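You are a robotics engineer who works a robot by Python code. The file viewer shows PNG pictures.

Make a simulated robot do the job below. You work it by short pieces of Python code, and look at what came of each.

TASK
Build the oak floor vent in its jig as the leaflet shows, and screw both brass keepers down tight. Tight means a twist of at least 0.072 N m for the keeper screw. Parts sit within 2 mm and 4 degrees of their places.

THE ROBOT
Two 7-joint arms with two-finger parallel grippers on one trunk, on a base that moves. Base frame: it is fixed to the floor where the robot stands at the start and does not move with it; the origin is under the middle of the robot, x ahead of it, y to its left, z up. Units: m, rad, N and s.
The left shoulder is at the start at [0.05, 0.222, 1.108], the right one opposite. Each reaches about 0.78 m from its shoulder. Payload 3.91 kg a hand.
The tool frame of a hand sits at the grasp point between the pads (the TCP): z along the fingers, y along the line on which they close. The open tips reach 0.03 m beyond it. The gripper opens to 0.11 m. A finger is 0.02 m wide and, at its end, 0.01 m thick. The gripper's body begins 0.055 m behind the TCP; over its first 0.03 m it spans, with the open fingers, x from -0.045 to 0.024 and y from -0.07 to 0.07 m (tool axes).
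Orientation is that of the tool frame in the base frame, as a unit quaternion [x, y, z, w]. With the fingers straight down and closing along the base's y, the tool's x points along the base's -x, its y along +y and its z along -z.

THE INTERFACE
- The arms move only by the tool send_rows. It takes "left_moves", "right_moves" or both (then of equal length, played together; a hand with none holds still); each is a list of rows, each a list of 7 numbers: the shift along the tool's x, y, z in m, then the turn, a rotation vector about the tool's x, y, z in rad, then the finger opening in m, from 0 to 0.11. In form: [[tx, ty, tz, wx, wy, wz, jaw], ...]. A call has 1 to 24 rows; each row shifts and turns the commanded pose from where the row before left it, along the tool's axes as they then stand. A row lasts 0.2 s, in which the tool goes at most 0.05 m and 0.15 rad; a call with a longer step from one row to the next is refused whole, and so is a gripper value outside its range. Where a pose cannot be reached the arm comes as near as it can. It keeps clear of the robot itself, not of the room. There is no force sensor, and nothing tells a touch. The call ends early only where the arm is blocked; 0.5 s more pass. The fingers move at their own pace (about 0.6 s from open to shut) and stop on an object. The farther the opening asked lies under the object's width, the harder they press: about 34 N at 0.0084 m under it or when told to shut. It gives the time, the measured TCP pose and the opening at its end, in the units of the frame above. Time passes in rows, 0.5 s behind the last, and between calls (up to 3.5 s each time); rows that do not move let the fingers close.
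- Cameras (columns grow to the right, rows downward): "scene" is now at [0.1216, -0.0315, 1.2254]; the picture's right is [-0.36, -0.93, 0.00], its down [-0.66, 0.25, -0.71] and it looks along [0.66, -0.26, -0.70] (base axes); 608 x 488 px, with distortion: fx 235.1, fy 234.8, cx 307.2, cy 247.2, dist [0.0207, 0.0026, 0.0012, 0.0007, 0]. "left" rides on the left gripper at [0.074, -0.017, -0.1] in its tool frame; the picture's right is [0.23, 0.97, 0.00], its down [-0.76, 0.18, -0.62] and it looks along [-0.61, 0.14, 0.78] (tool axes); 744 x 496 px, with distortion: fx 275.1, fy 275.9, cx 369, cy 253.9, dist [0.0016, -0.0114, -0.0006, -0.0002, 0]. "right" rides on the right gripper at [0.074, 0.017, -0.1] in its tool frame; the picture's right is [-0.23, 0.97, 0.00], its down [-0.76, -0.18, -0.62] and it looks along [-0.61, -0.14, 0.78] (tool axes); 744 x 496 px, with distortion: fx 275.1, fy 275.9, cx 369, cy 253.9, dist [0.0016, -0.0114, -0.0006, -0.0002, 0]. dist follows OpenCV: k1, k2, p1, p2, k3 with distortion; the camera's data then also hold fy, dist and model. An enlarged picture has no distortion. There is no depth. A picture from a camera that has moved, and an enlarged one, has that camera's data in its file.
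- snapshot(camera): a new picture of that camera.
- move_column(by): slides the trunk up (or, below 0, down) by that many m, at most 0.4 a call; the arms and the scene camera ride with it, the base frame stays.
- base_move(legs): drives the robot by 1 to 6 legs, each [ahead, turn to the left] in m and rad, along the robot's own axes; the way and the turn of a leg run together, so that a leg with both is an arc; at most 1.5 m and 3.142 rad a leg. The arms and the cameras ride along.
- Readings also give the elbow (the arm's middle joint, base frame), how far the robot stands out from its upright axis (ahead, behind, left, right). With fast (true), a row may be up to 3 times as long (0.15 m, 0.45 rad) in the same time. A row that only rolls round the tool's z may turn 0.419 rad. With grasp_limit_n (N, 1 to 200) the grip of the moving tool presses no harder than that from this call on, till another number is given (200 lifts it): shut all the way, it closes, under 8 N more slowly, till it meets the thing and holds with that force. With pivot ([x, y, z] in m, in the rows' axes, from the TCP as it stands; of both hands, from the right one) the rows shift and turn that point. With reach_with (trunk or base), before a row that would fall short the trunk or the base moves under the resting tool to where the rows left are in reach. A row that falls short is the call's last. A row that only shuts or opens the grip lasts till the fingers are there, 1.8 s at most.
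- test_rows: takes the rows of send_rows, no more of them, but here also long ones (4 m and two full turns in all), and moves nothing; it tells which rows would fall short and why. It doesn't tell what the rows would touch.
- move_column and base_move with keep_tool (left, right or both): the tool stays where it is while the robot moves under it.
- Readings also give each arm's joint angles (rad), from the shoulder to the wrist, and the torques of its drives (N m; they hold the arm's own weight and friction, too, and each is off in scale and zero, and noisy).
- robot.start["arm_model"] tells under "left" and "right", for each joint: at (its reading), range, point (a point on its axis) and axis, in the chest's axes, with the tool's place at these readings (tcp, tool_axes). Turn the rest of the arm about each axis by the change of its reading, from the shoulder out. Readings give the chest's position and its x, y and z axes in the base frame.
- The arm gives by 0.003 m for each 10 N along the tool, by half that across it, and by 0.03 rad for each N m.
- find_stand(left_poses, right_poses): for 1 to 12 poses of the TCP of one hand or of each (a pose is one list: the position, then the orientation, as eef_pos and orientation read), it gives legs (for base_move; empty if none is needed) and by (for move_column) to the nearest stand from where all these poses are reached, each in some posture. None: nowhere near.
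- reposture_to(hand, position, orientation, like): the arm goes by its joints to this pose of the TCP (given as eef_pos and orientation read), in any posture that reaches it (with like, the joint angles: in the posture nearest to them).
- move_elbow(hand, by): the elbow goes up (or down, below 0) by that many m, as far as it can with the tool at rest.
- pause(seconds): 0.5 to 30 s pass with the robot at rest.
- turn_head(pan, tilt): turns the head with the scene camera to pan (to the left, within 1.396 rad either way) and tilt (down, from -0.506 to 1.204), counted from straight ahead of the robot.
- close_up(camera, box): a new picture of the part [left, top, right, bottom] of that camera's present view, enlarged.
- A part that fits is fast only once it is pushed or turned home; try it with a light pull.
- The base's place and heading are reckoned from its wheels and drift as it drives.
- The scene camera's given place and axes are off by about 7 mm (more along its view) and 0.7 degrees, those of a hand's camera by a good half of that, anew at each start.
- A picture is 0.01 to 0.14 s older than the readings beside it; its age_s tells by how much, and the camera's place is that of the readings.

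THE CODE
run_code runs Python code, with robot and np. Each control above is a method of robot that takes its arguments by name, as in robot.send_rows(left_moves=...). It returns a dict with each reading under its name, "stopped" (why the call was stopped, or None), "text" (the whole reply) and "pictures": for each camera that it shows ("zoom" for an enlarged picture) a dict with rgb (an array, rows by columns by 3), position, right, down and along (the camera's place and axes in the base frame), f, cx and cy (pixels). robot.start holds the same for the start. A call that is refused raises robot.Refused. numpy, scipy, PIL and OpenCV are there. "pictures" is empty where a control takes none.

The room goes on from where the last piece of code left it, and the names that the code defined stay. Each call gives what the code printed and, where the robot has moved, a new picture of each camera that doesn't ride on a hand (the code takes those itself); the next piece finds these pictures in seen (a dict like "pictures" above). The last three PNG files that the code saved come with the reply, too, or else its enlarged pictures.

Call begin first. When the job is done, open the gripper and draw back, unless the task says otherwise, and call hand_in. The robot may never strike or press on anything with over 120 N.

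Request:
begin()

```text
The code runs in /workdir/runs/start0.
clock: 0.0
left_eef_pos: [0.4033, 0.0036, 1.0823]
left_orientation: [0.0, 1.0, 0.0, 0.0]
left_grip_width: 0.1098
left_joint angles: [1.85, 0.23, -1.37, 1.546, -1.295, 1.834, -1.763]
left_joint torques: [8.05, 0.58, 4.54, -0.59, 0.03, -0.2, 0.09]
left_elbow: [0.3354, 0.2695, 1.1917]
right_eef_pos: [0.2981, -0.2724, 1.1253]
right_orientation: [0.0, 1.0, 0.0, 0.0]
right_grip_width: 0.1102
right_joint angles: [2.149, 1.169, -1.433, 2.094, 2.145, -2.011, 1.072]
right_joint torques: [4.1, -2.56, 5.14, -2.15, 0.05, 0.02, -0.04]
right_elbow: [0.1606, -0.4909, 1.185]
trunk travel left (down, up): [-0.35, 0.132]
robot x, y, heading: [0.0002, 0.0011, -0.0]
stands out: [0.448, 0.293, 0.332, 0.553]
chest position: [-0.0008, 0.0003, 1.1086]
chest axes: [[1.0, 0.0, 0.0], [0.0, 1.0, 0.0], [0.0, 0.0, 1.0]]
head pan, tilt: [-0.368, 0.778]
at 0 s; pictures: scene
```

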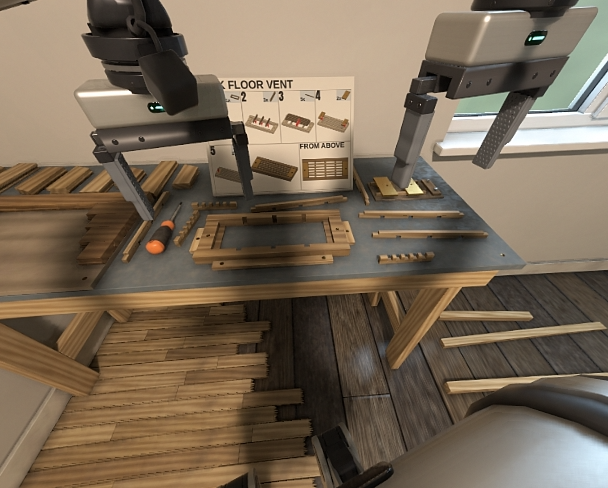

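```python
from PIL import Image
print(robot.start.keys())
print(robot.start['text'] if 'text' in robot.start else '')
r=robot.close_up(camera='scene', box=[200,70,360,200])
print(r['text'])
r2=robot.close_up(camera='scene', box=[110,170,290,290])
r3=robot.close_up(camera='scene', box=[320,160,510,290])
```

```text
dict_keys(['stopped', 'text', 'clock', 'left_eef_pos', 'left_orientation', 'left_grip_width', 'left_joint angles', 'left_joint torques', 'left_elbow', 'right_eef_pos', 'right_orientation', 'right_grip_width', 'right_joint angles', 'right_joint torques', 'right_elbow', 'trunk travel left (down, up)', 'robot x, y, heading', 'stands out', 'chest position', 'chest axes', 'head pan, tilt', 'pictures', 'arm_model'])
clock: 0.0
left_eef_pos: [0.4033, 0.0036, 1.0823]
left_orientation: [0.0, 1.0, 0.0, 0.0]
left_grip_width: 0.1098
left_joint angles: [1.85, 0.23, -1.37, 1.546, -1.295, 1.834, -1.763]
left_joint torques: [8.05, 0.58, 4.54, -0.59, 0.03, -0.2, 0.09]
left_elbow: [0.3354, 0.2695, 1.1917]
right_eef_pos: [0.2981, -0.2724, 1.1253]
right_orientation: [0.0, 1.0, 0.0, 0.0]
right_grip_width: 0.1102
right_joint angles: [2.149, 1.169, -1.433, 2.094, 2.145, -2.011, 1.072]
right_joint torques: [4.1, -2.56, 5.14, -2.15, 0.05, 0.02, -0.04]
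right_elbow: [0.1606, -0.4909, 1.185]
trunk travel left (down, up): [-0.35, 0.132]
robot x, y, heading: [0.0002, 0.0011, -0.0]
stands out: [0.448, 0.293, 0.332, 0.553]
chest position: [-0.0008, 0.0003, 1.1086]
chest axes: [[1.0, 0.0, 0.0], [0.0, 1.0, 0.0], [0.0, 0.0, 1.0]]
head pan, tilt: [-0.368, 0.778]
3.78 times; it has an f, cx and cy of its own
at 0 s; pictures: 002_zoom.png, 003_zoom.png, 004_zoom.png
```

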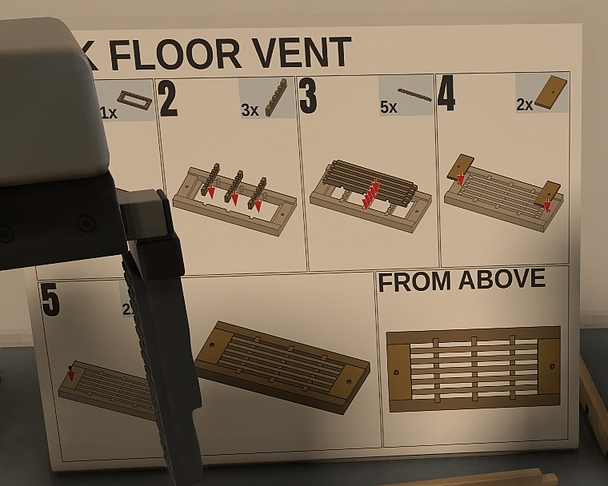

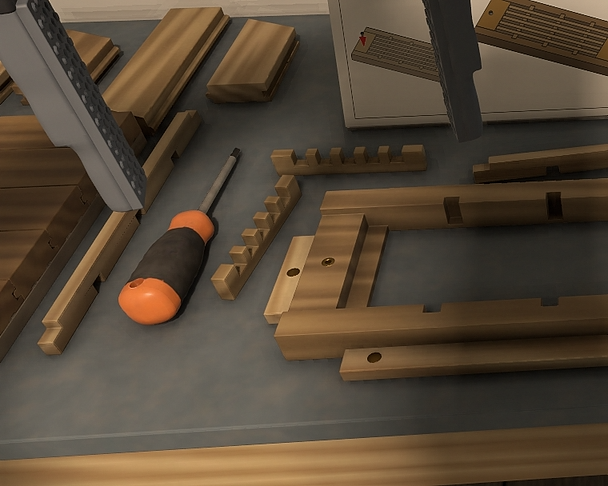

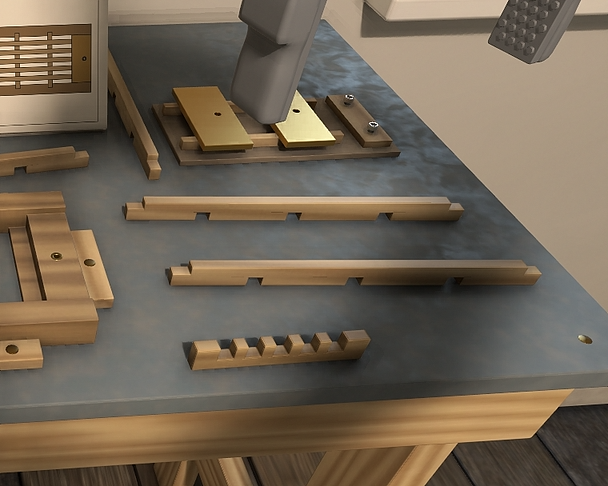

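```python
import json, cv2
print(json.dumps(robot.start['arm_model'], default=lambda o: np.asarray(o).tolist()))
p=robot.start['pictures']['scene']
print({k:(v if k!='rgb' else v.shape) for k,v in p.items()})
a=robot.snapshot(camera='left'); b=robot.snapshot(camera='right')
print(a['text'])
for n,r in (('left',a),('right',b)):
    p=r['pictures'][n]
    print({k:(v if k!='rgb' else v.shape) for k,v in p.items()})
    Image.fromarray(p['rgb']).save(n+'.png')
```

```text
{"left": {"at": [1.84987, 0.23108, -1.37008, 1.54549, -1.29591, 1.83382, -1.76243], "range": [[-1.15192, 2.96706], [-0.40143, 2.56563], [-2.56563, 2.56563], [0.03491, 2.51327], [-2.86234, 2.86234], [-2.00713, 2.00713], [-3.00197, 3.00197]], "point": [[0.05, 0.1578, 0.0], [0.05, 0.2222, 0.0], [0.1335, 0.2427, 0.0239], [0.3317, 0.2713, 0.0849], [0.3673, 0.189, 0.1141], [0.4034, 0.0034, 0.165], [0.4034, 0.0034, 0.11]], "axis": [[0.0, -1.0, 0.0], [-0.2755, 0.0, 0.9613], [-0.9358, -0.229, -0.2681], [0.3138, -0.194, -0.9295], [-0.1844, 0.9478, -0.2601], [0.9816, 0.1908, -0.0005], [0.0004, 0.0001, 1.0]], "slides": [false, false, false, false, false, false, false], "tcp": [0.4033, 0.0034, -0.025], "tool_axes": [[-1.0, -0.0003, 0.0004], [-0.0003, 1.0, -0.0001], [-0.0004, -0.0001, -1.0]]}, "right": {"at": [2.1485, 1.16989, -1.43222, 2.09387, 2.14449, -2.0101, 1.07198], "range": [[-1.15192, 2.96706], [-0.40143, 2.56563], [-2.56563, 2.56563], [0.03491, 2.51327], [-2.86234, 2.86234], [-2.00713, 2.00713], [-3.00197, 3.00197]], "point": [[0.05, -0.1578, 0.0], [0.05, -0.2222, 0.0], [0.0792, -0.3044, 0.019], [0.1611, -0.4885, 0.0757], [0.2135, -0.4274, 0.1247], [0.2983, -0.2717, 0.208], [0.2983, -0.2717, 0.153]], "axis": [[0.0, -1.0, 0.0], [0.5462, 0.0, -0.8377], [0.3269, -0.9207, 0.2131], [-0.6474, -0.0539, 0.7602], [0.4331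, 0.7948, 0.4252], [0.8781, -0.4785, 0.0], [0.0, 0.0, -1.0]], "slides": [false, false, false, false, false, false, false], "tcp": [0.2983, -0.2717, 0.018], "tool_axes": [[-1.0, 0.0, 0.0], [0.0, 1.0, 0.0], [0.0, 0.0, -1.0]]}}
{'position': array([ 0.1216, -0.0315,  1.2254]), 'right': array([-0.3602, -0.9329,  0.    ]), 'down': array([-0.6554,  0.253 , -0.7117]), 'along': array([ 0.6639, -0.2563, -0.7025]), 'f': 235.1, 'cx': 307.2, 'cy': 247.2, 'fy': 234.8, 'dist': array([0.0207, 0.0026, 0.0012, 0.0007, 0.    ]), 'model': 'radial', 'age_s': 0.036, 'rgb': (488, 608, 3)}
taken
{'position': array([ 0.3292, -0.0142,  1.1844]), 'right': array([-2.269e-01,  9.739e-01, -2.000e-04]), 'down': array([0.7623, 0.1777, 0.6223]), 'along': array([ 0.6061,  0.141 , -0.7828]), 'f': 275.1, 'cx': 369.0, 'cy': 253.9, 'fy': 275.9, 'dist': array([ 0.0016, -0.0114, -0.0006, -0.0002,  0.    ]), 'model': 'radial', 'age_s': 0.044, 'rgb': (496, 744, 3)}
{'position': array([ 0.2247, -0.2551,  1.2249]), 'right': array([0.2272, 0.9738, 0.0023]), 'down': array([ 0.7608, -0.179 ,  0.6238]), 'along': array([ 0.6079, -0.1399, -0.7816]), 'f': 275.1, 'cx': 369.0, 'cy': 253.9, 'fy': 275.9, 'dist': array([ 0.0016, -0.0114, -0.0006, -0.0002,  0.    ]), 'model': 'radial', 'age_s': 0.031, 'rgb': (496, 744, 3)}
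at 0 s; pictures: left.png, right.png
```

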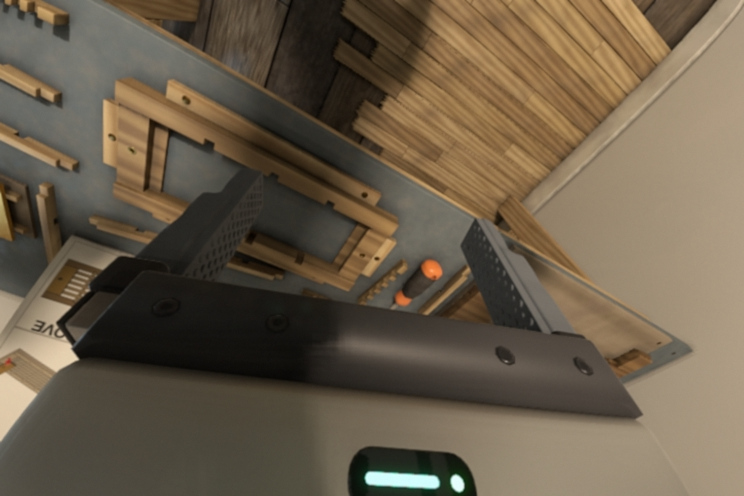

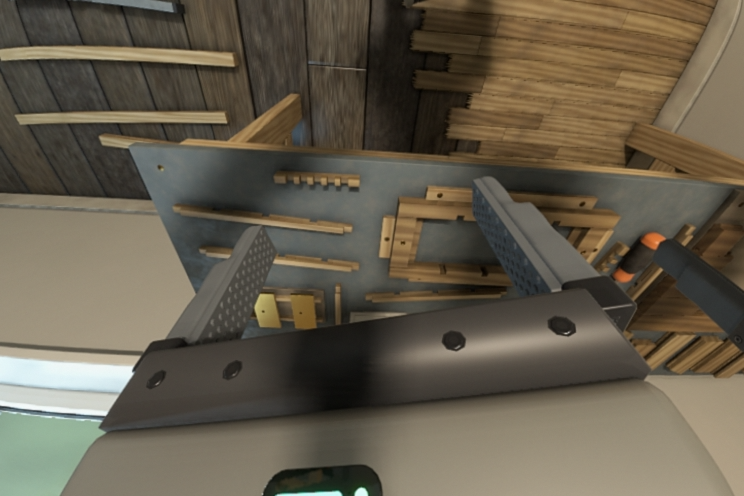

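```python
import time
from scipy.spatial.transform import Rotation as Rot
from scipy.optimize import least_squares
np.set_printoptions(precision=4, suppress=True, linewidth=150)
def K_of(p):
    return np.array([[p['f'],0,p['cx']],[0,p.get('fy',p['f']),p['cy']],[0,0,1.]])
def D_of(p):
    d=p.get('dist',None)
    return np.zeros(5) if d is None else np.array(d,float)
def Rc(p):
    M=np.array([p['right'],p['down'],p['along']],float).T
    U,S,Vt=np.linalg.svd(M); return U@Vt
def ray(p,u,v):
    n=cv2.undistortPoints(np.array([[[u,v]]],float),K_of(p),D_of(p))[0,0]
    d=Rc(p)@np.array([n[0],n[1],1.]); return np.array(p['position'],float), d/np.linalg.norm(d)
def proj(p,P):
    P=np.atleast_2d(np.array(P,float))
    Q=(P-np.array(p['position']))@Rc(p)
    x=Q[:,0]/Q[:,2]; y=Q[:,1]/Q[:,2]
    k1,k2,p1,p2,k3=D_of(p); r2=x*x+y*y
    s=1+k1*r2+k2*r2*r2+k3*r2**3
    xd=x*s+2*p1*x*y+p2*(r2+2*x*x); yd=y*s+p1*(r2+2*y*y)+2*p2*x*y
    K=K_of(p)
    return np.stack([K[0,0]*xd+K[0,2],K[1,1]*yd+K[1,2]],1)
def hit(p,u,v,z):
    o,d=ray(p,u,v); return o+d*(z-o[2])/d[2]
def tri(obs):
    A=np.zeros((3,3)); b=np.zeros(3)
    for p,u,v in obs:
        o,d=ray(p,u,v); M=np.eye(3)-np.outer(d,d); A+=M; b+=M@o
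    X=np.linalg.solve(A,b)
    return X,[np.round(proj(p,X)[0]-[u,v],1) for p,u,v in obs]
z1=r2['pictures']['zoom']; z2=r3['pictures']['zoom']
print({k:(v if k!='rgb' else v.shape) for k,v in z1.items()})
L0=a['pictures']['left']; R0=b['pictures']['right']; S0=robot.start['pictures']['scene']
print(tri([(z2,56,256),(L0,132,150),(R0,403,242)]))
print(tri([(z2,585,339),(R0,161,167)]))
print(tri([(z1,374,357),(L0,364,195),(R0,580,201)]))
print(tri([(z2,12,349),(L0,186,99),(R0,444,194)]))
```

```text
{'position': array([ 0.1216, -0.0315,  1.2254]), 'right': array([-0.3602, -0.9329,  0.    ]), 'down': array([-0.6554,  0.253 , -0.7117]), 'along': array([ 0.6639, -0.2563, -0.7025]), 'f': 805.8, 'cx': 666.7, 'cy': 302.1, 'age_s': 0.036, 'rgb': (486, 608, 3)}
(array([ 0.4955, -0.2577,  0.8612]), [array([6.6, 0.7]), array([1.8, 2.8]), array([ 1.6, -0.6])])
(array([ 0.3061, -0.5788,  0.8357]), [array([7.9, 2.2]), array([3.4, 2. ])])
(array([0.4941, 0.0172, 0.8483]), [array([3.2, 4.1]), array([-0.1,  0.4]), array([1.3, 1.3])])
(array([ 0.425 , -0.1883,  0.8596]), [array([3.3, 0. ]), array([0.9, 2. ]), array([ 0.8, -0.8])])
at 0 s; pictures: none, as the robot has not moved
```

```python
ST={'r':robot.start}
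def upd(r):
    if 'left_eef_pos' in r: ST['r']=r
    return r
def pose(h):
    r=ST['r']; return np.array(r[h+'_eef_pos'],float), Rot.from_quat(r[h+'_orientation']).as_matrix()
def grip(h): return ST['r'][h+'_grip_width']
JAW={'left':0.11,'right':0.11}
CMD={h:pose(h) for h in ('left','right')}
RD=Rot.from_quat([0,1,0,0]).as_matrix()
def Rz(a): return Rot.from_rotvec([0,0,a]).as_matrix()
def down(yaw_deg, tilt_deg=0, roll_deg=0):
    # yaw about base z; tilt about the tool's y; roll about the tool's x
    return Rz(np.radians(yaw_deg))@RD@Rot.from_rotvec([0,np.radians(tilt_deg),0]).as_matrix()@Rot.from_rotvec([np.radians(roll_deg),0,0]).as_matrix()
def mkrows(p0,R0,p1,R1,jaw,step=0.04,astep=0.13,n=None):
    rv=Rot.from_matrix(R0.T@R1).as_rotvec(); dp=np.array(p1)-p0
    if n is None: n=max(1,int(np.ceil(max(np.linalg.norm(dp)/step,np.linalg.norm(rv)/astep)-1e-9)))
    rows=[]; R=R0.copy()
    for i in range(n):
        rows.append([float(x) for x in list(R.T@dp/n)+list(rv/n)+[jaw]])
        R=R@Rot.from_rotvec(rv/n).as_matrix()
    return rows
p0,R0_=pose('left')
rows=mkrows(p0,R0_,p0+np.array([-0.05,0.2,0.03]),RD,0.11)
t=robot.test_rows(left_moves=rows); print(t['text'])
r=upd(robot.send_rows(left_moves=rows)); print(r['text'])
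for i in range(3):
    r=upd(robot.send_rows(left_moves=[[0,0,0,0,0,0,0.11]])); print(r['left_eef_pos'],r['left_orientation'],r['clock'])
print(r['pictures'].keys())
r=robot.close_up(camera='scene', box=[200,70,290,140])
r=robot.close_up(camera='scene', box=[270,70,360,140])
r=robot.close_up(camera='scene', box=[200,135,360,200])
```

```text
every row is in reach
clock: 1.7
left_eef_pos: [0.3532, 0.2021, 1.1122]
left_orientation: [0.0, 1.0, -0.001, 0.0]
left_grip_width: 0.1098
left_joint angles: [2.1, 0.901, -1.52, 1.955, -1.073, 1.862, -2.004]
left_joint torques: [5.11, -2.98, 4.17, -2.25, 0.0, -0.11, 0.21]
left_elbow: [0.2237, 0.4421, 1.2126]
right_eef_pos: [0.2982, -0.2726, 1.1252]
right_orientation: [0.0, 1.0, 0.0, 0.0]
right_grip_width: 0.1102
right_joint angles: [2.15, 1.169, -1.431, 2.091, 2.147, -2.012, 1.072]
right_joint torques: [4.16, -2.84, 5.05, -1.93, 0.0, 0.0, -0.03]
right_elbow: [0.1599, -0.4874, 1.1818]
left joints allow a turn about the tool's z of: [1.047, -5.411]
trunk travel left (down, up): [-0.35, 0.132]
robot x, y, heading: [0.0002, 0.0011, -0.0]
stands out: [0.398, 0.293, 0.504, 0.553]
chest position: [0.0, -0.0004, 1.1074]
chest axes: [[1.0, -0.0001, -0.0002], [0.0001, 1.0, 0.0001], [0.0002, -0.0001, 1.0]]
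head pan, tilt: [-0.368, 0.778]
[0.3532, 0.2019, 1.1121] [0.0, 1.0, 0.0, 0.0] 2.0
[0.3533, 0.2018, 1.1121] [0.0, 1.0, 0.0, 0.0] 2.3
[0.3534, 0.2017, 1.1121] [0.0, 1.0, 0.0, 0.0] 2.6
dict_keys([])
at 3 s; pictures: scene, 012_zoom.png, 013_zoom.png, 014_zoom.png
```

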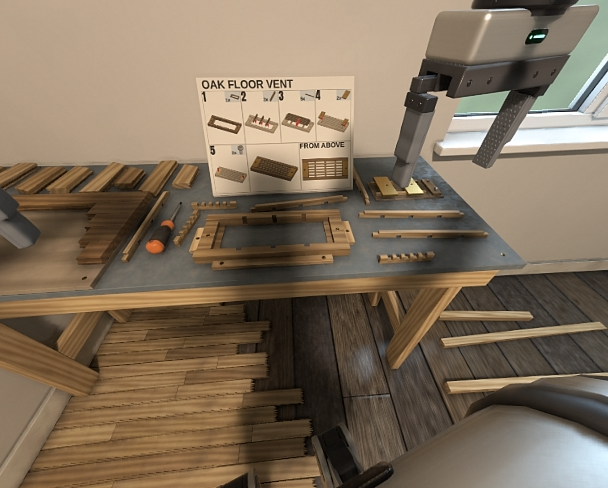

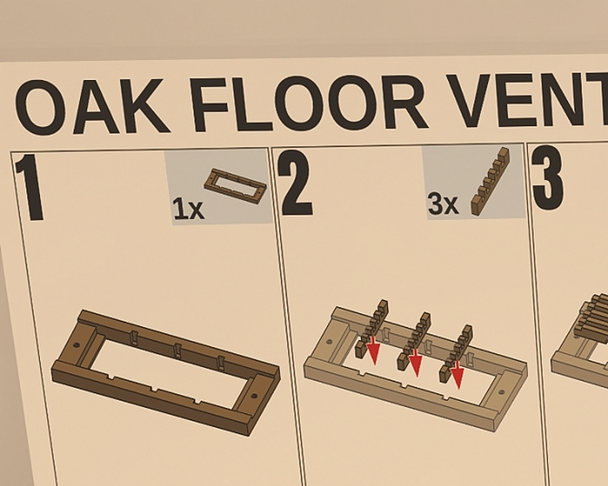

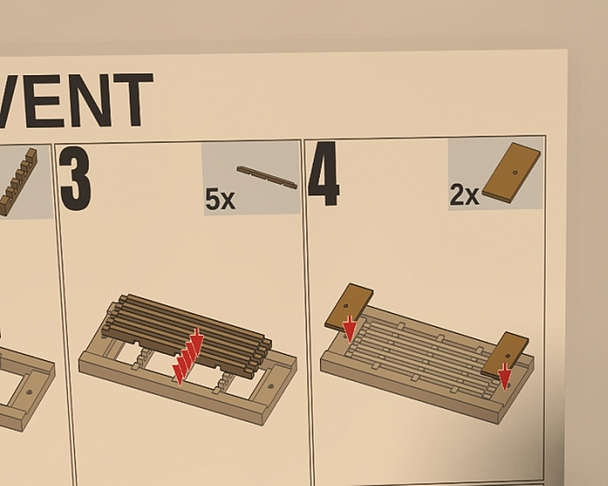

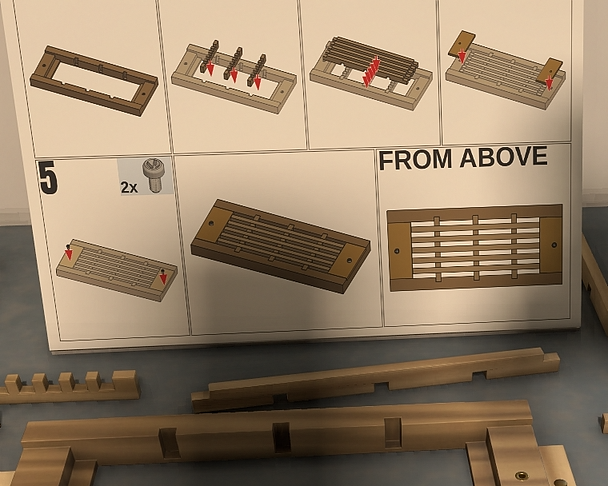

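```python
def ortho(p,z,c,size,res,yaw=0.0,fn=None,grid=None):
    # top view: picture up = +X of a frame turned by yaw(deg), picture right = -Y
    W=int(size[0]/res); H=int(size[1]/res)
    uu,vv=np.meshgrid(np.arange(W),np.arange(H))
    lx=-(vv-H/2)*res; ly=-(uu-W/2)*res
    cs,sn=np.cos(np.radians(yaw)),np.sin(np.radians(yaw))
    P=np.stack([c[0]+cs*lx-sn*ly,c[1]+sn*lx+cs*ly,np.full(lx.shape,z)],-1).reshape(-1,3)
    m=proj(p,P).reshape(H,W,2).astype(np.float32)
    im=cv2.remap(p['rgb'],m[...,0],m[...,1],cv2.INTER_CUBIC)
    if fn: Image.fromarray(im).save(fn)
    return im
S=seen['scene']
for n,uv in dict(cornerR=(525,263),frontL=(0,302),backR=(422,157),leafL=(213,196),leafR=(353,191),keep=(400,188),screw=(430,187),sd=(165,230),slatL=(145,225),bar=(405,258)).items():
    print(n,hit(S,*uv,0.835))
ortho(S,0.84,(0.52,-0.15),(1.1,0.55),0.001,yaw=-19,fn='o.png')
r=robot.close_up(camera='scene', box=[360,160,460,215])
Image.fromarray(r['pictures']['zoom']['rgb']).save('z1.png')
r=robot.close_up(camera='scene', box=[115,180,215,265])
Image.fromarray(r['pictures']['zoom']['rgb']).save('z2.png')
```

```text
cornerR [ 0.2748 -0.5966  0.835 ]
frontL [0.5609 0.409  0.835 ]
backR [ 0.79   -0.7586  0.835 ]
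leafL [0.7975 0.0121 0.835 ]
leafR [ 0.6707 -0.396   0.835 ]
keep [ 0.6326 -0.5419  0.835 ]
screw [ 0.6032 -0.6327  0.835 ]
sd [0.6775 0.1396 0.835 ]
slatL [0.7174 0.1878 0.835 ]
bar [ 0.3786 -0.3659  0.835 ]
at 3 s; pictures: o.png, z1.png, z2.png
```

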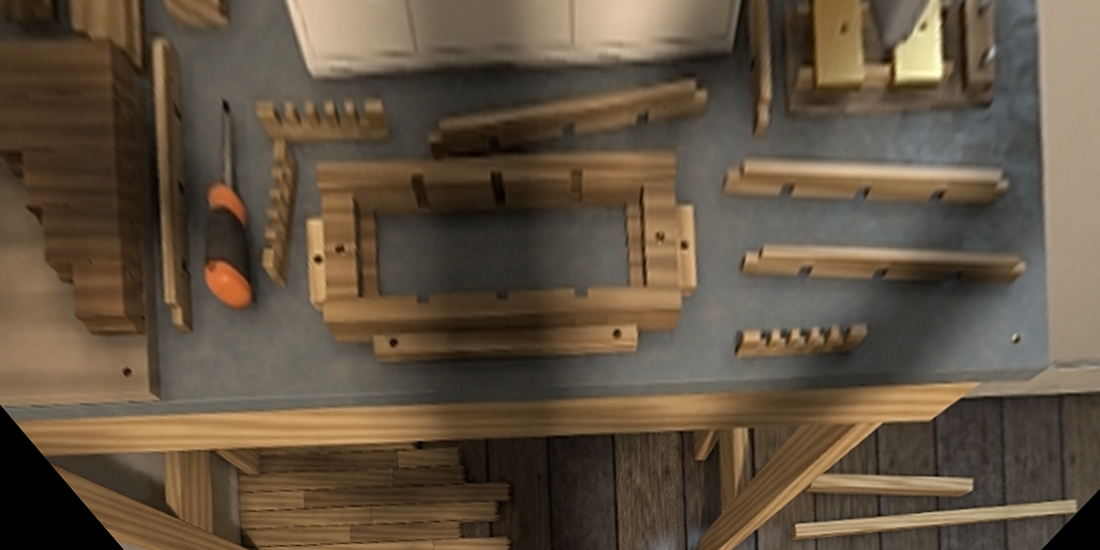

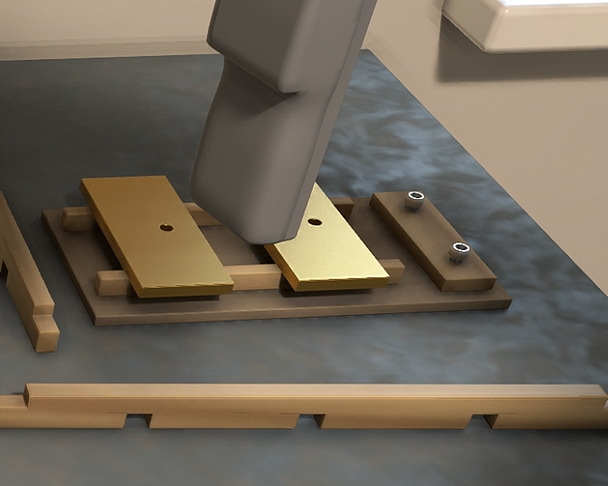

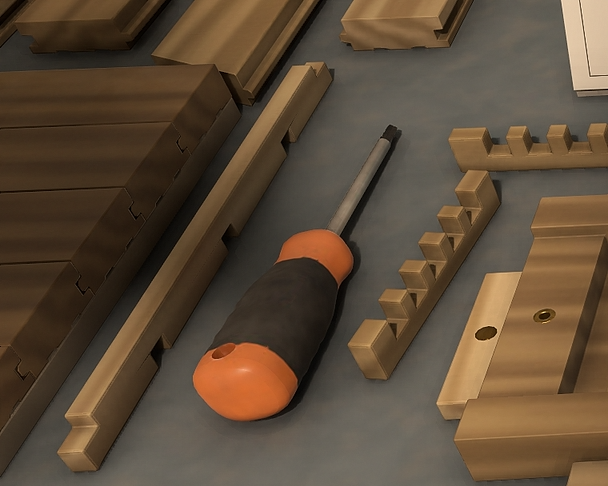

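```python
r=upd(robot.turn_head(pan=-0.3,tilt=1.2)); 
s=robot.snapshot(camera='scene')['pictures']['scene']
print(s['position'])
ortho(s,0.0,(0.3,-0.1),(2.0,1.6),0.0025,yaw=-17,fn='o.png')
def q(R): return [float(x) for x in Rot.from_matrix(R).as_quat()]
def P7(p,R): return [float(x) for x in p]+q(R)
f=robot.find_stand(left_poses=[P7((0.7,0.18,0.87),down(-17)),P7((0.52,-0.1,0.87),down(-17))],right_poses=[P7((0.6,-0.63,0.87),down(-17)),P7((0.52,-0.1,0.87),down(-17)),P7((0.38,-0.366,0.87),down(-107))])
print(f['text'])
```

```text
[ 0.0962 -0.0174  1.1933]
legs: None
by: None
at 4 s; pictures: scene, o.png
```

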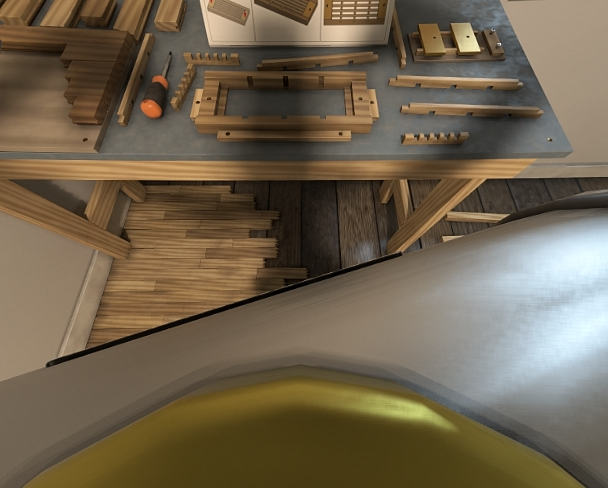

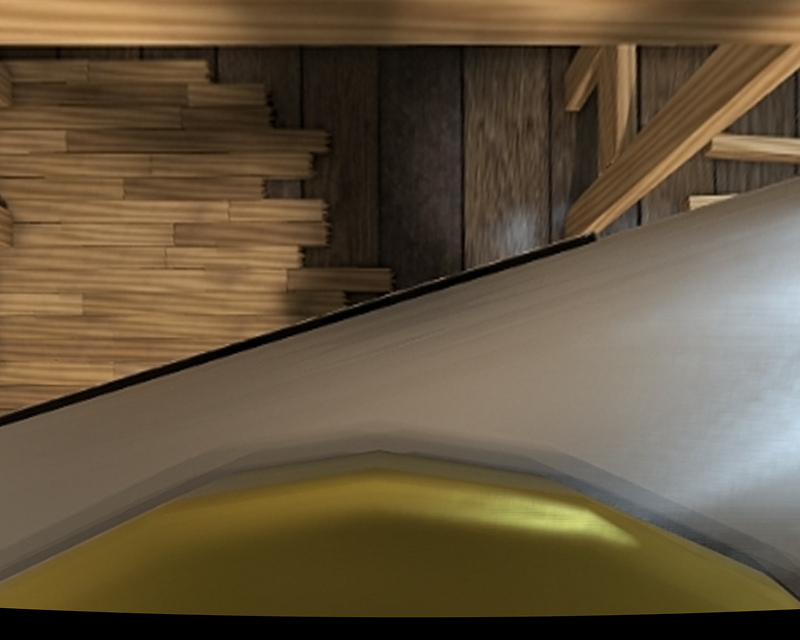

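```python
AM=robot.start['arm_model']
def fk(h,qj,full=False):
    m=AM[h]; R=np.eye(3); t=np.zeros(3); pts=[]; axs=[]
    for i in range(7):
        a_=np.array(m['axis'][i],float); a_/=np.linalg.norm(a_); p_=np.array(m['point'][i],float)
        pts.append(R@p_+t); axs.append(R@a_)
        Ri=Rot.from_rotvec(a_*(qj[i]-m['at'][i])).as_matrix()
        t=R@(p_-Ri@p_)+t; R=R@Ri
    P=R@np.array(m['tcp'])+t; Rt=R@np.array(m['tool_axes'],float).T
    return (P,Rt,pts,axs) if full else (P,Rt)
def chest(r=None):
    r=r or ST['r']; return np.array(r['chest position']), np.array(r['chest axes']).T
def fkw(h,qj,r=None):
    c,C=chest(r); P,R=fk(h,qj); return c+C@P, C@R
print(fkw('left',ST['r']['left_joint angles']), pose('left'))
def send(h,rows,**kw):
    r=None
    for i in range(0,len(rows),24):
        r=upd(robot.send_rows(**{h+'_moves':rows[i:i+24]},**kw))
        if r['stopped']: print('STOPPED',r['stopped']); break
    return r
def go(h,p=None,R=None,jaw=None,step=0.04,astep=0.13,n=None,test=True,**kw):
    p0,R0=pose(h)
    if p is None: p=p0
    if R is None: R=R0
    if jaw is not None: JAW[h]=jaw
    rows=mkrows(p0,R0,np.array(p,float),R,JAW[h],step,astep,n)
    if test:
        t=robot.test_rows(**{h+'_moves':rows[:24]})
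        if 'every row is in reach' not in t['text']:
            raise RuntimeError(t['text'])
    r=send(h,rows,**kw)
    p1,R1=pose(h)
    return (p1-p)*1000, np.degrees(Rot.from_matrix(R1@R.T).as_rotvec())
def snap(c): return robot.snapshot(camera=c)['pictures'][c]
def save(im,fn):
    Image.fromarray(im['rgb'] if isinstance(im,dict) else im).save(fn)
print(go('left',(0.40,0.2,1.08),down(170)))
print(ST['r']['text'])
s=snap('left'); save(s,'l.png'); print(s['position'],s['along'])
```

```text
(array([0.3531, 0.2015, 1.1122]), array([[-1.    , -0.0002, -0.    ],
       [-0.0002,  1.    ,  0.0004],
       [ 0.    ,  0.0004, -1.    ]])) (array([0.3534, 0.2017, 1.1121]), array([[-1.,  0.,  0.],
       [ 0.,  1.,  0.],
       [ 0.,  0., -1.]]))
(array([-0.2,  1.3,  0.4]), array([-0.2284,  0.02  ,  0.0158]))
clock: 8.8
left_eef_pos: [0.3998, 0.2013, 1.0804]
left_orientation: [0.996, -0.087, 0.0, 0.002]
left_grip_width: 0.1098
left_joint angles: [2.318, 0.805, -1.974, 1.84, -1.047, 1.599, 0.766]
left_joint torques: [5.95, -2.74, 4.38, -2.42, -0.06, -0.18, 0.02]
left_elbow: [0.2177, 0.423, 1.2529]
right_eef_pos: [0.2981, -0.2724, 1.1253]
right_orientation: [0.0, 1.0, 0.0, 0.0]
right_grip_width: 0.1102
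right_joint angles: [2.149, 1.171, -1.433, 2.094, 2.143, -2.009, 1.072]
right_joint torques: [3.91, -2.23, 4.86, -1.93, 0.05, 0.06, -0.05]
right_elbow: [0.1625, -0.4884, 1.1841]
left joints allow a turn about the tool's z of: [3.84, -2.443]
trunk travel left (down, up): [-0.35, 0.132]
robot x, y, heading: [0.0002, 0.0011, -0.0]
stands out: [0.502, 0.293, 0.494, 0.553]
chest position: [0.0006, -0.0011, 1.1076]
chest axes: [[1.0, 0.0, 0.0], [0.0, 1.0, 0.0], [0.0, 0.0, 1.0]]
head pan, tilt: [-0.3, 1.201]
[0.4752 0.2061 1.1824] [-0.6213 -0.0364 -0.7827]
at 9 s; pictures: scene, l.png
```

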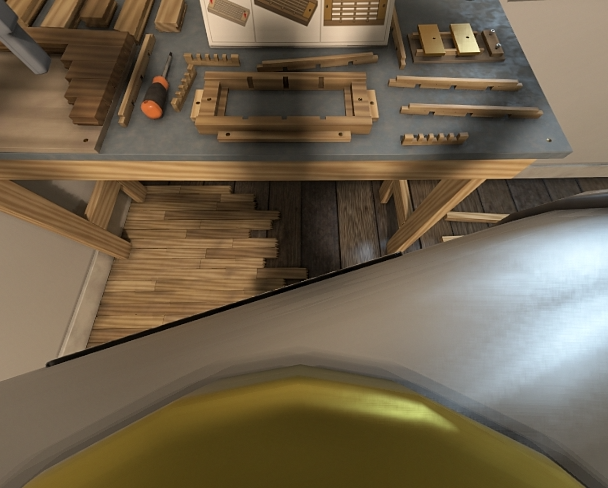

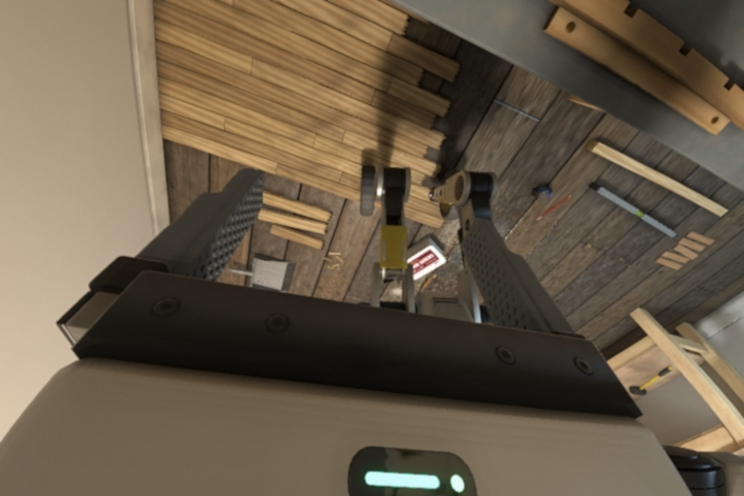

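```python
print(go('left',(0.40,0.25,1.08),down(170,-45)))
s=snap('left'); save(s,'l.png'); print(s['position'],s['along'])
sA=s
print(ST['r']['left_joint angles'])
```

```text
(array([ 0.3, -2.4, -0.2]), array([-0.1063, -2.2635,  0.0275]))
[0.5224 0.2435 1.1048] [-0.9869  0.0291 -0.1586]
[2.32, 0.394, -2.553, 1.3, -0.527, 2.016, 0.264]
at 11 s; pictures: scene, l.png
```

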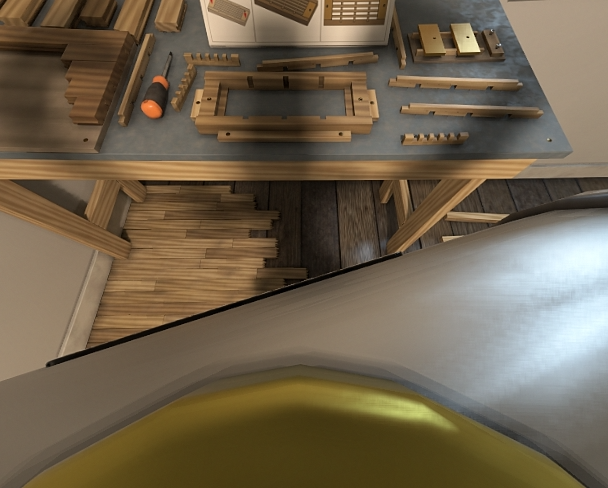

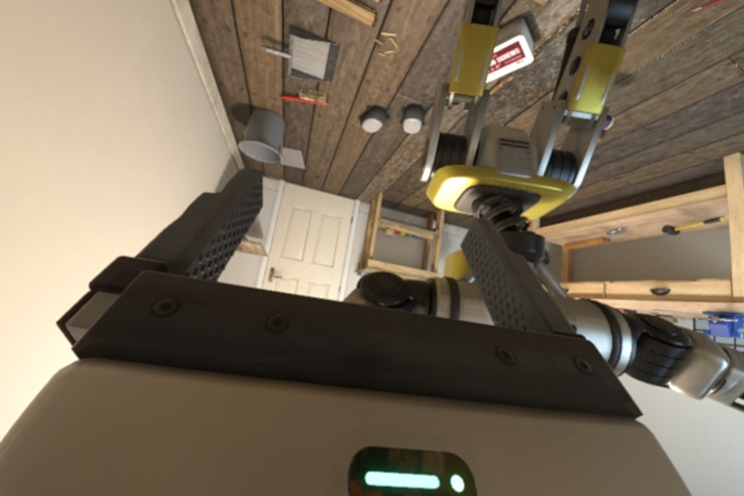

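```python
def hity(p,u,v,y):
    o,d=ray(p,u,v); return o+d*(y-o[1])/d[1]
for n,uv,y in [('pelvis front',(505,178),0),('grey box low',(512,130),0),('left thigh',(475,60),0.1),('right thigh',(598,80),-0.1),('right knee',(625,5),-0.1),('chest',(520,245),0)]:
    print(n,hity(sA,*uv,y))
def ik(h,P,R,q0,c=None,w=1e-3):
    # P,R in chest frame
    lo=np.array([x[0] for x in AM[h]['range']]); hi=np.array([x[1] for x in AM[h]['range']])
    q0=np.clip(q0,lo+1e-3,hi-1e-3)
    def f(qq):
        p,Rt=fk(h,qq); return np.r_[p-P,0.2*Rot.from_matrix(Rt@R.T).as_rotvec(),w*(qq-q0)]
    s=least_squares(f,q0,bounds=(lo,hi)); e=f(s.x)
    return s.x,np.linalg.norm(e[:3]),np.linalg.norm(e[3:6])/0.2
qR=np.array(ST['r']['right_joint angles'])
for x in (0.3,0.4,0.5,0.55,0.6,0.62):
    for y in (0.15,-0.05,-0.25,-0.45):
        qq,e,ea=ik('right',np.array([x,y,0.86-1.108]),down(0),qR); print(x,y,np.round(qq,2),round(e,4),round(ea,3))
print(go('left',(0.36,0.22,1.08),down(170,0)))
print(go('left',(0.33,0.22,1.08),down(0,0)))
```

```text
pelvis front [-0.0304  0.      0.8088]
grey box low [-0.0163  0.      0.7052]
left thigh [0.0033 0.1    0.5666]
right thigh [ 0.0887 -0.1     0.6579]
right knee [ 0.15   -0.1     0.5638]
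chest [0.051  0.     0.9717]
0.3 0.15 [ 1.57 -0.24 -1.76  1.52  1.58 -1.38  1.76] 0.0 0.0
0.3 -0.05 [ 1.5   0.46 -1.72  2.17  1.42 -1.46  1.73] 0.0 0.0
0.3 -0.25 [ 1.59  1.25 -1.84  2.37  1.39 -1.39  1.14] 0.0 0.0
0.3 -0.45 [ 1.72  1.73 -1.91  2.03  1.47 -1.41  0.32] 0.0 0.0
0.4 0.15 [ 1.57 -0.26 -1.78  1.14  1.65 -1.38  1.4 ] 0.0 0.0
0.4 -0.05 [ 1.55  0.42 -1.74  1.8   1.51 -1.41  1.39] 0.0 0.0
0.4 -0.25 [ 1.58  1.03 -1.79  1.98  1.5  -1.38  0.95] 0.0 0.0
0.4 -0.45 [ 1.65  1.39 -1.85  1.68  1.56 -1.37  0.29] 0.0 0.0
0.5 0.15 [ 1.44 -0.4  -1.57  0.57  1.46 -1.46  0.98] 0.0074 0.035
0.5 -0.05 [ 1.56  0.28 -1.75  1.33  1.6  -1.39  1.05] 0.0 0.0
0.5 -0.25 [ 1.57  0.79 -1.76  1.51  1.58 -1.38  0.71] 0.0 0.0
0.5 -0.45 [ 1.57  1.04 -1.78  1.19  1.65 -1.38  0.14] 0.0 0.0
0.55 0.15 [ 1.45 -0.4  -1.57  0.45  1.47 -1.37  0.86] 0.0251 0.117
0.55 -0.05 [ 1.55  0.16 -1.76  1.01  1.66 -1.4   0.85] 0.0 0.0
0.55 -0.25 [ 1.56  0.64 -1.76  1.21  1.63 -1.39  0.56] 0.0 0.0
0.55 -0.45 [ 1.54  0.83 -1.76  0.83  1.7  -1.4  -0.01] 0.0 0.0
0.6 0.15 [ 1.45 -0.4  -1.57  0.36  1.48 -1.28  0.77] 0.0454 0.206
0.6 -0.05 [ 1.52 -0.08 -1.78  0.46  1.73 -1.43  0.54] 0.0001 0.0
0.6 -0.25 [ 1.54  0.44 -1.76  0.81  1.69 -1.41  0.36] 0.0 0.0
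0.6 -0.45 [ 1.48  0.46 -1.76  0.14  1.78 -1.43 -0.32] 0.0059 0.028
0.62 0.15 [ 1.45 -0.4  -1.57  0.32  1.48 -1.24  0.73] 0.0542 0.243
0.62 -0.05 [ 1.48 -0.22 -1.8   0.14  1.76 -1.43  0.36] 0.006 0.028
0.62 -0.25 [ 1.52  0.32 -1.76  0.57  1.72 -1.42  0.24] 0.0 0.0
0.62 -0.45 [ 1.48  0.45 -1.74  0.14  1.76 -1.39 -0.31] 0.0157 0.074
(array([0.9, 0. , 1.1]), array([-0.1242, -0.1042, -0.0983]))
(array([-1.4,  0.3,  0.3]), array([ 0.2292, -0.1146, -0.1146]))
at 17 s; pictures: scene
```

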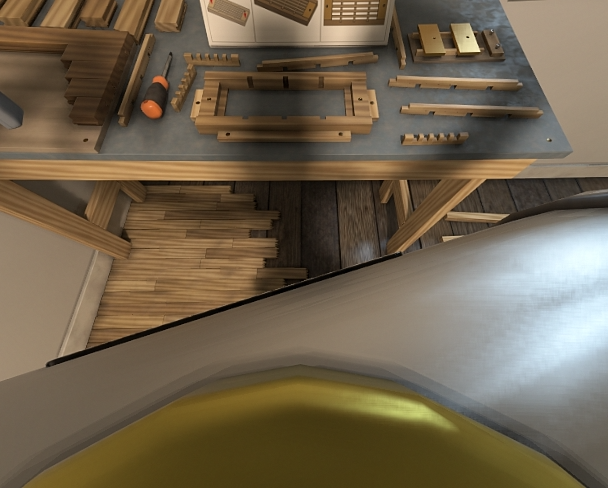

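```python
r=upd(robot.base_move(legs=[[0,-0.45],[0.18,0],[0,0.16]])); print(r['text'])
r=upd(robot.turn_head(pan=-0.29*0,tilt=0.9))
print(r['head pan, tilt'])
```

```text
clock: 21.2
left_eef_pos: [0.5408, 0.0334, 1.0797]
left_orientation: [0.148, 0.989, 0.002, -0.001]
left_grip_width: 0.1098
left_joint angles: [2.222, 1.018, -1.716, 2.115, -1.063, 1.749, -2.021]
left_joint torques: [4.62, -4.42, 4.06, -2.32, 0.01, -0.17, 0.14]
left_elbow: [0.4803, 0.3071, 1.2128]
right_eef_pos: [0.3661, -0.4269, 1.1252]
right_orientation: [0.15, 0.989, 0.0, 0.0]
right_grip_width: 0.1102
right_joint angles: [2.147, 1.169, -1.431, 2.094, 2.145, -2.011, 1.073]
right_joint torques: [4.38, -2.19, 5.06, -1.99, 0.05, 0.06, -0.05]
right_elbow: [0.1753, -0.5933, 1.1841]
trunk travel left (down, up): [-0.35, 0.132]
robot x, y, heading: [0.1615, -0.0769, -0.303]
stands out: [0.374, 0.293, 0.528, 0.552]
chest position: [0.1624, -0.0798, 1.1081]
chest axes: [[0.9552, -0.2958, -0.0001], [0.2958, 0.9552, -0.0001], [0.0001, 0.0001, 1.0]]
head pan, tilt: [-0.3, 1.201]
[0.002, 0.902]
at 22 s; pictures: scene
```

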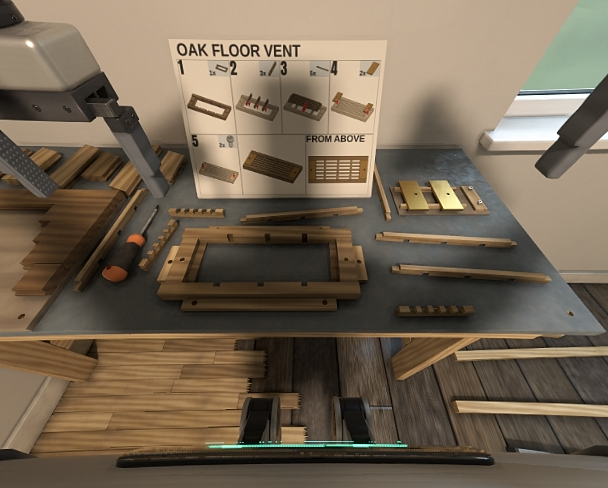

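```python
WO=np.array([0.162,-0.079,0.]); WR=Rz(0.30)   # work frame: p_w = WR (p - WO)
def toW(p): return WR@(np.array(p,float)-WO)
def pose(h,r=None):
    r=r or ST['r']; return toW(r[h+'_eef_pos']), WR@Rot.from_quat(r[h+'_orientation']).as_matrix()
def chest(r=None):
    r=r or ST['r']; return toW(r['chest position']), WR@np.array(r['chest axes']).T
def picW(p,cam=None):
    d=dict(p); d['position']=toW(p['position'])
    for k in ('right','down','along'): d[k]=WR@np.array(p[k])
    d['cam']=cam
    if cam in ('left','right'):
        d['tcp']=pose(cam); d['q']=np.array(ST['r'][cam+'_joint angles'])
    return d
def snap(c): 
    r=robot.snapshot(camera=c); return picW(r['pictures'][c],c)
def zoom(c,box):
    r=robot.close_up(camera=c,box=[int(round(x)) for x in box]); return picW(r['pictures']['zoom'],c)
print(robot.snapshot(camera='right').keys())
print(chest(), pose('left'), pose('right'))
print(go('left',(0.28,0.40,1.05),down(0)))
print(go('right',(0.36,0.07,1.0),down(0)))
print(ST['r']['right_joint angles'],ST['r']['left_joint angles'])
s=snap('right'); save(s,'r.png')
P,R=s['tcp']; print(R.T@(s['position']-P), R.T@Rc(s))
S=snap('scene'); ortho(S,0.84,(0.42,0.0),(1.1,0.5),0.001,fn='o.png')
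```

```text
dict_keys(['stopped', 'text', 'taken', 'pictures'])
(array([ 0.0006, -0.0007,  1.1081]), array([[ 1., -0.,  0.],
       [ 0.,  1.,  0.],
       [ 0.,  0.,  1.]])) (array([0.3285, 0.2193, 1.0797]), array([[-1.    , -0.0029, -0.0026],
       [-0.0029,  1.    ,  0.0037],
       [ 0.0026,  0.0037, -1.    ]])) (array([ 0.2978, -0.2721,  1.1252]), array([[-1.   ,  0.001,  0.   ],
       [ 0.001,  1.   ,  0.   ],
       [ 0.   ,  0.   , -1.   ]]))
(array([-1.0041, -0.8224,  0.3   ]), array([-0.1475,  0.2095,  0.0536]))
(array([-0.548 ,  0.0542, -0.1   ]), array([-0.0171,  0.1133, -0.0597]))
[1.878, 0.051, -1.644, 1.627, 1.876, -1.499, 1.555] [2.164, 1.642, -1.662, 2.14, -1.316, 2.012, -2.583]
[ 0.0731  0.0162 -0.0991] [[-0.2251 -0.7604 -0.6092]
 [ 0.9743 -0.1752 -0.1413]
 [ 0.0007 -0.6254  0.7803]]
at 27 s; pictures: scene, r.png, o.png
```

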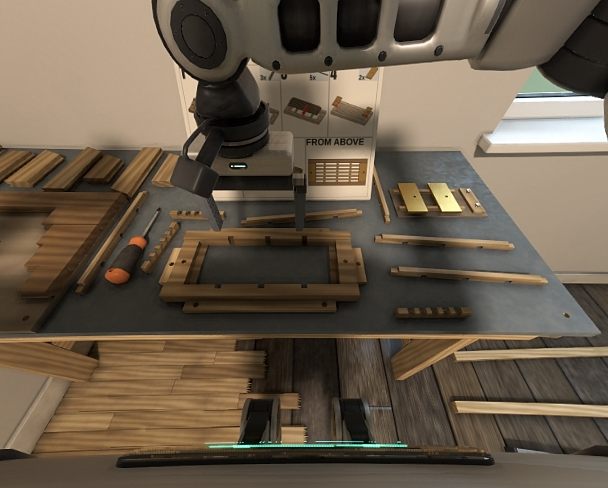

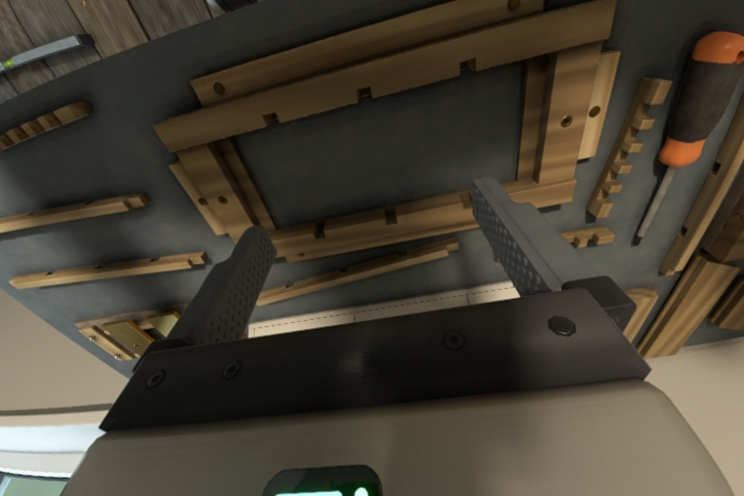

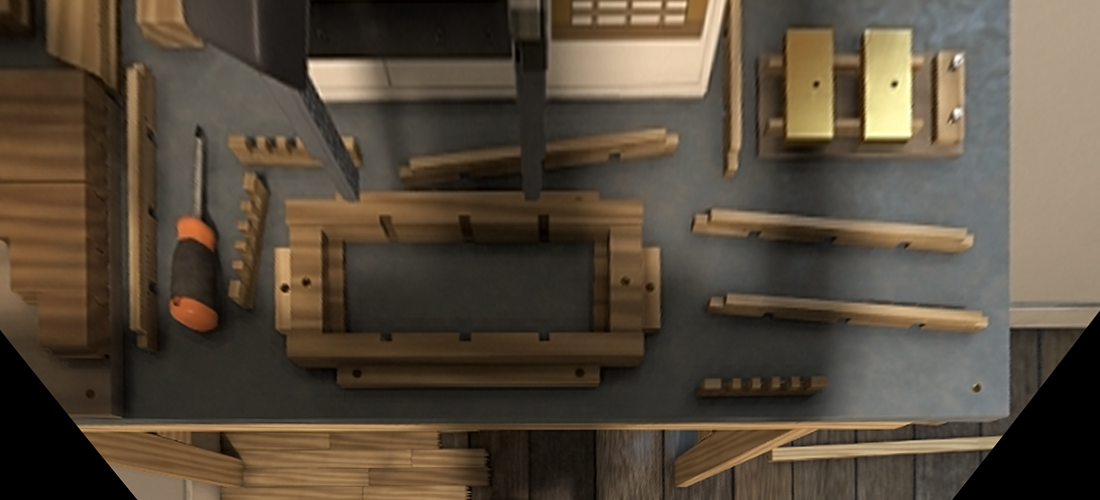

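```python
F0={'insL':tri([(s,567,121),(S,181,262)])[0],'insR':tri([(s,222,199),(S,347,261)])[0],
    'clL':tri([(s,595,111),(S,171,265)])[0],'clR':tri([(s,203,201),(S,359,262)])[0],
    'cfL':tri([(s,514,4),(S,194,303)])[0],'cfR':tri([(s,219,88),(S,325,302)])[0]}
print(F0)
def visible_mask(h):
    m=np.zeros((496,744),np.uint8)
    if h=='right': poly=[(8,8),(736,8),(736,270),(630,260),(540,195),(500,165),(462,170),(462,230),(505,285),(270,315),(290,250),(270,215),(225,225),(130,335),(8,340)]
    else: poly=[(8,8),(736,8),(736,330),(600,325),(500,215),(465,205),(448,250),(470,305),(235,275),(275,215),(275,160),(235,160),(100,245),(8,260)]
    cv2.fillPoly(m,[np.array(poly)],255); return m
VM={h:visible_mask(h) for h in ('left','right')}
CAL={'left':[],'right':[]}
def calshot(h):
    s=snap(h); d={'full':s,'z':{},'r':ST['r']}
    for k,X in F0.items():
        if (X-s['position'])@s['along']<0.03: continue
        u,v=proj(s,X)[0]
        if 0<=u<744 and 0<=v<496 and VM[h][int(v),int(u)]:
            l=np.clip(u-62,0,744-124); t=np.clip(v-41,0,496-83)
            d['z'][k]=zoom(h,[l,t,l+124,t+83])
    CAL[h].append(d); return list(d['z'])
print(calshot('right'))
for p,R in [((0.36,0.0,0.95),down(0)),((0.36,-0.03,0.95),down(-40)),((0.39,-0.02,0.96),down(-80)),((0.40,0.06,1.0),down(-40,20)),((0.33,0.04,1.0),down(0,-20)),((0.36,0.08,0.96),down(40)),((0.38,0.08,0.97),down(80))]:
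    try:
        e=go('right',p,R); print(e,ST['r']['right_joint angles'],calshot('right'))
    except RuntimeError as ex: print(ex)
save(CAL['right'][1]['z']['insR'],'a.png'); save(CAL['right'][-1]['full'],'b.png'); save(CAL['right'][4]['full'],'c.png')
```

```text
{'insL': array([0.3798, 0.2393, 0.8483]), 'insR': array([ 0.3718, -0.0742,  0.8661]), 'clL': array([0.3806, 0.2658, 0.8374]), 'clR': array([ 0.3717, -0.0967,  0.8619]), 'cfL': array([0.2915, 0.1849, 0.8576]), 'cfR': array([ 0.2914, -0.0299,  0.8618])}
['insL', 'insR', 'clL', 'clR', 'cfR']
(array([ 1.2255,  0.3658, -0.6   ]), array([ 0.1133,  0.0171, -0.0597])) [1.799, 0.276, -1.726, 1.854, 1.758, -1.421, 1.548] ['insL', 'insR', 'clL', 'clR', 'cfR']
(array([ 0.4037, -0.1395,  2.4   ]), array([ 0.2021, -0.1577,  0.0593])) [1.852, 0.372, -1.775, 1.936, 1.78, -1.386, 2.215] ['insR', 'clR', 'cfR']
(array([ 0.7587,  1.0298, -0.3   ]), array([-0.2336,  0.2768,  0.0563])) [1.892, 0.307, -1.817, 1.782, 1.85, -1.379, 2.803] ['insR', 'clR', 'cfL', 'cfR']
(array([-2.1088, -1.1884, -0.9   ]), array([ 0.0711, -0.1897,  0.0203])) [1.737, 0.164, -1.58, 1.429, 2.051, -1.473, 1.958] ['insR', 'cfR']
(array([ 0.6561, -1.0445, -0.    ]), array([-0.4143, -0.3405, -0.0668])) [2.018, 0.113, -1.684, 2.019, 1.611, -1.443, 1.895] ['insL', 'insR', 'clL', 'clR', 'cfR']
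(array([-0.7211,  2.457 ,  1.1   ]), array([0.5487, 0.4296, 0.258 ])) [1.777, 0.014, -1.665, 1.607, 1.782, -1.466, 0.869] ['insR', 'clR', 'cfL']
(array([ 1.1636, -0.6128, -0.1   ]), array([-0.5506, -0.2781, -0.039 ])) [1.761, 0.009, -1.625, 1.531, 1.758, -1.536, 0.119] ['insL', 'clL']
at 39 s; pictures: scene, a.png, b.png, c.png
```

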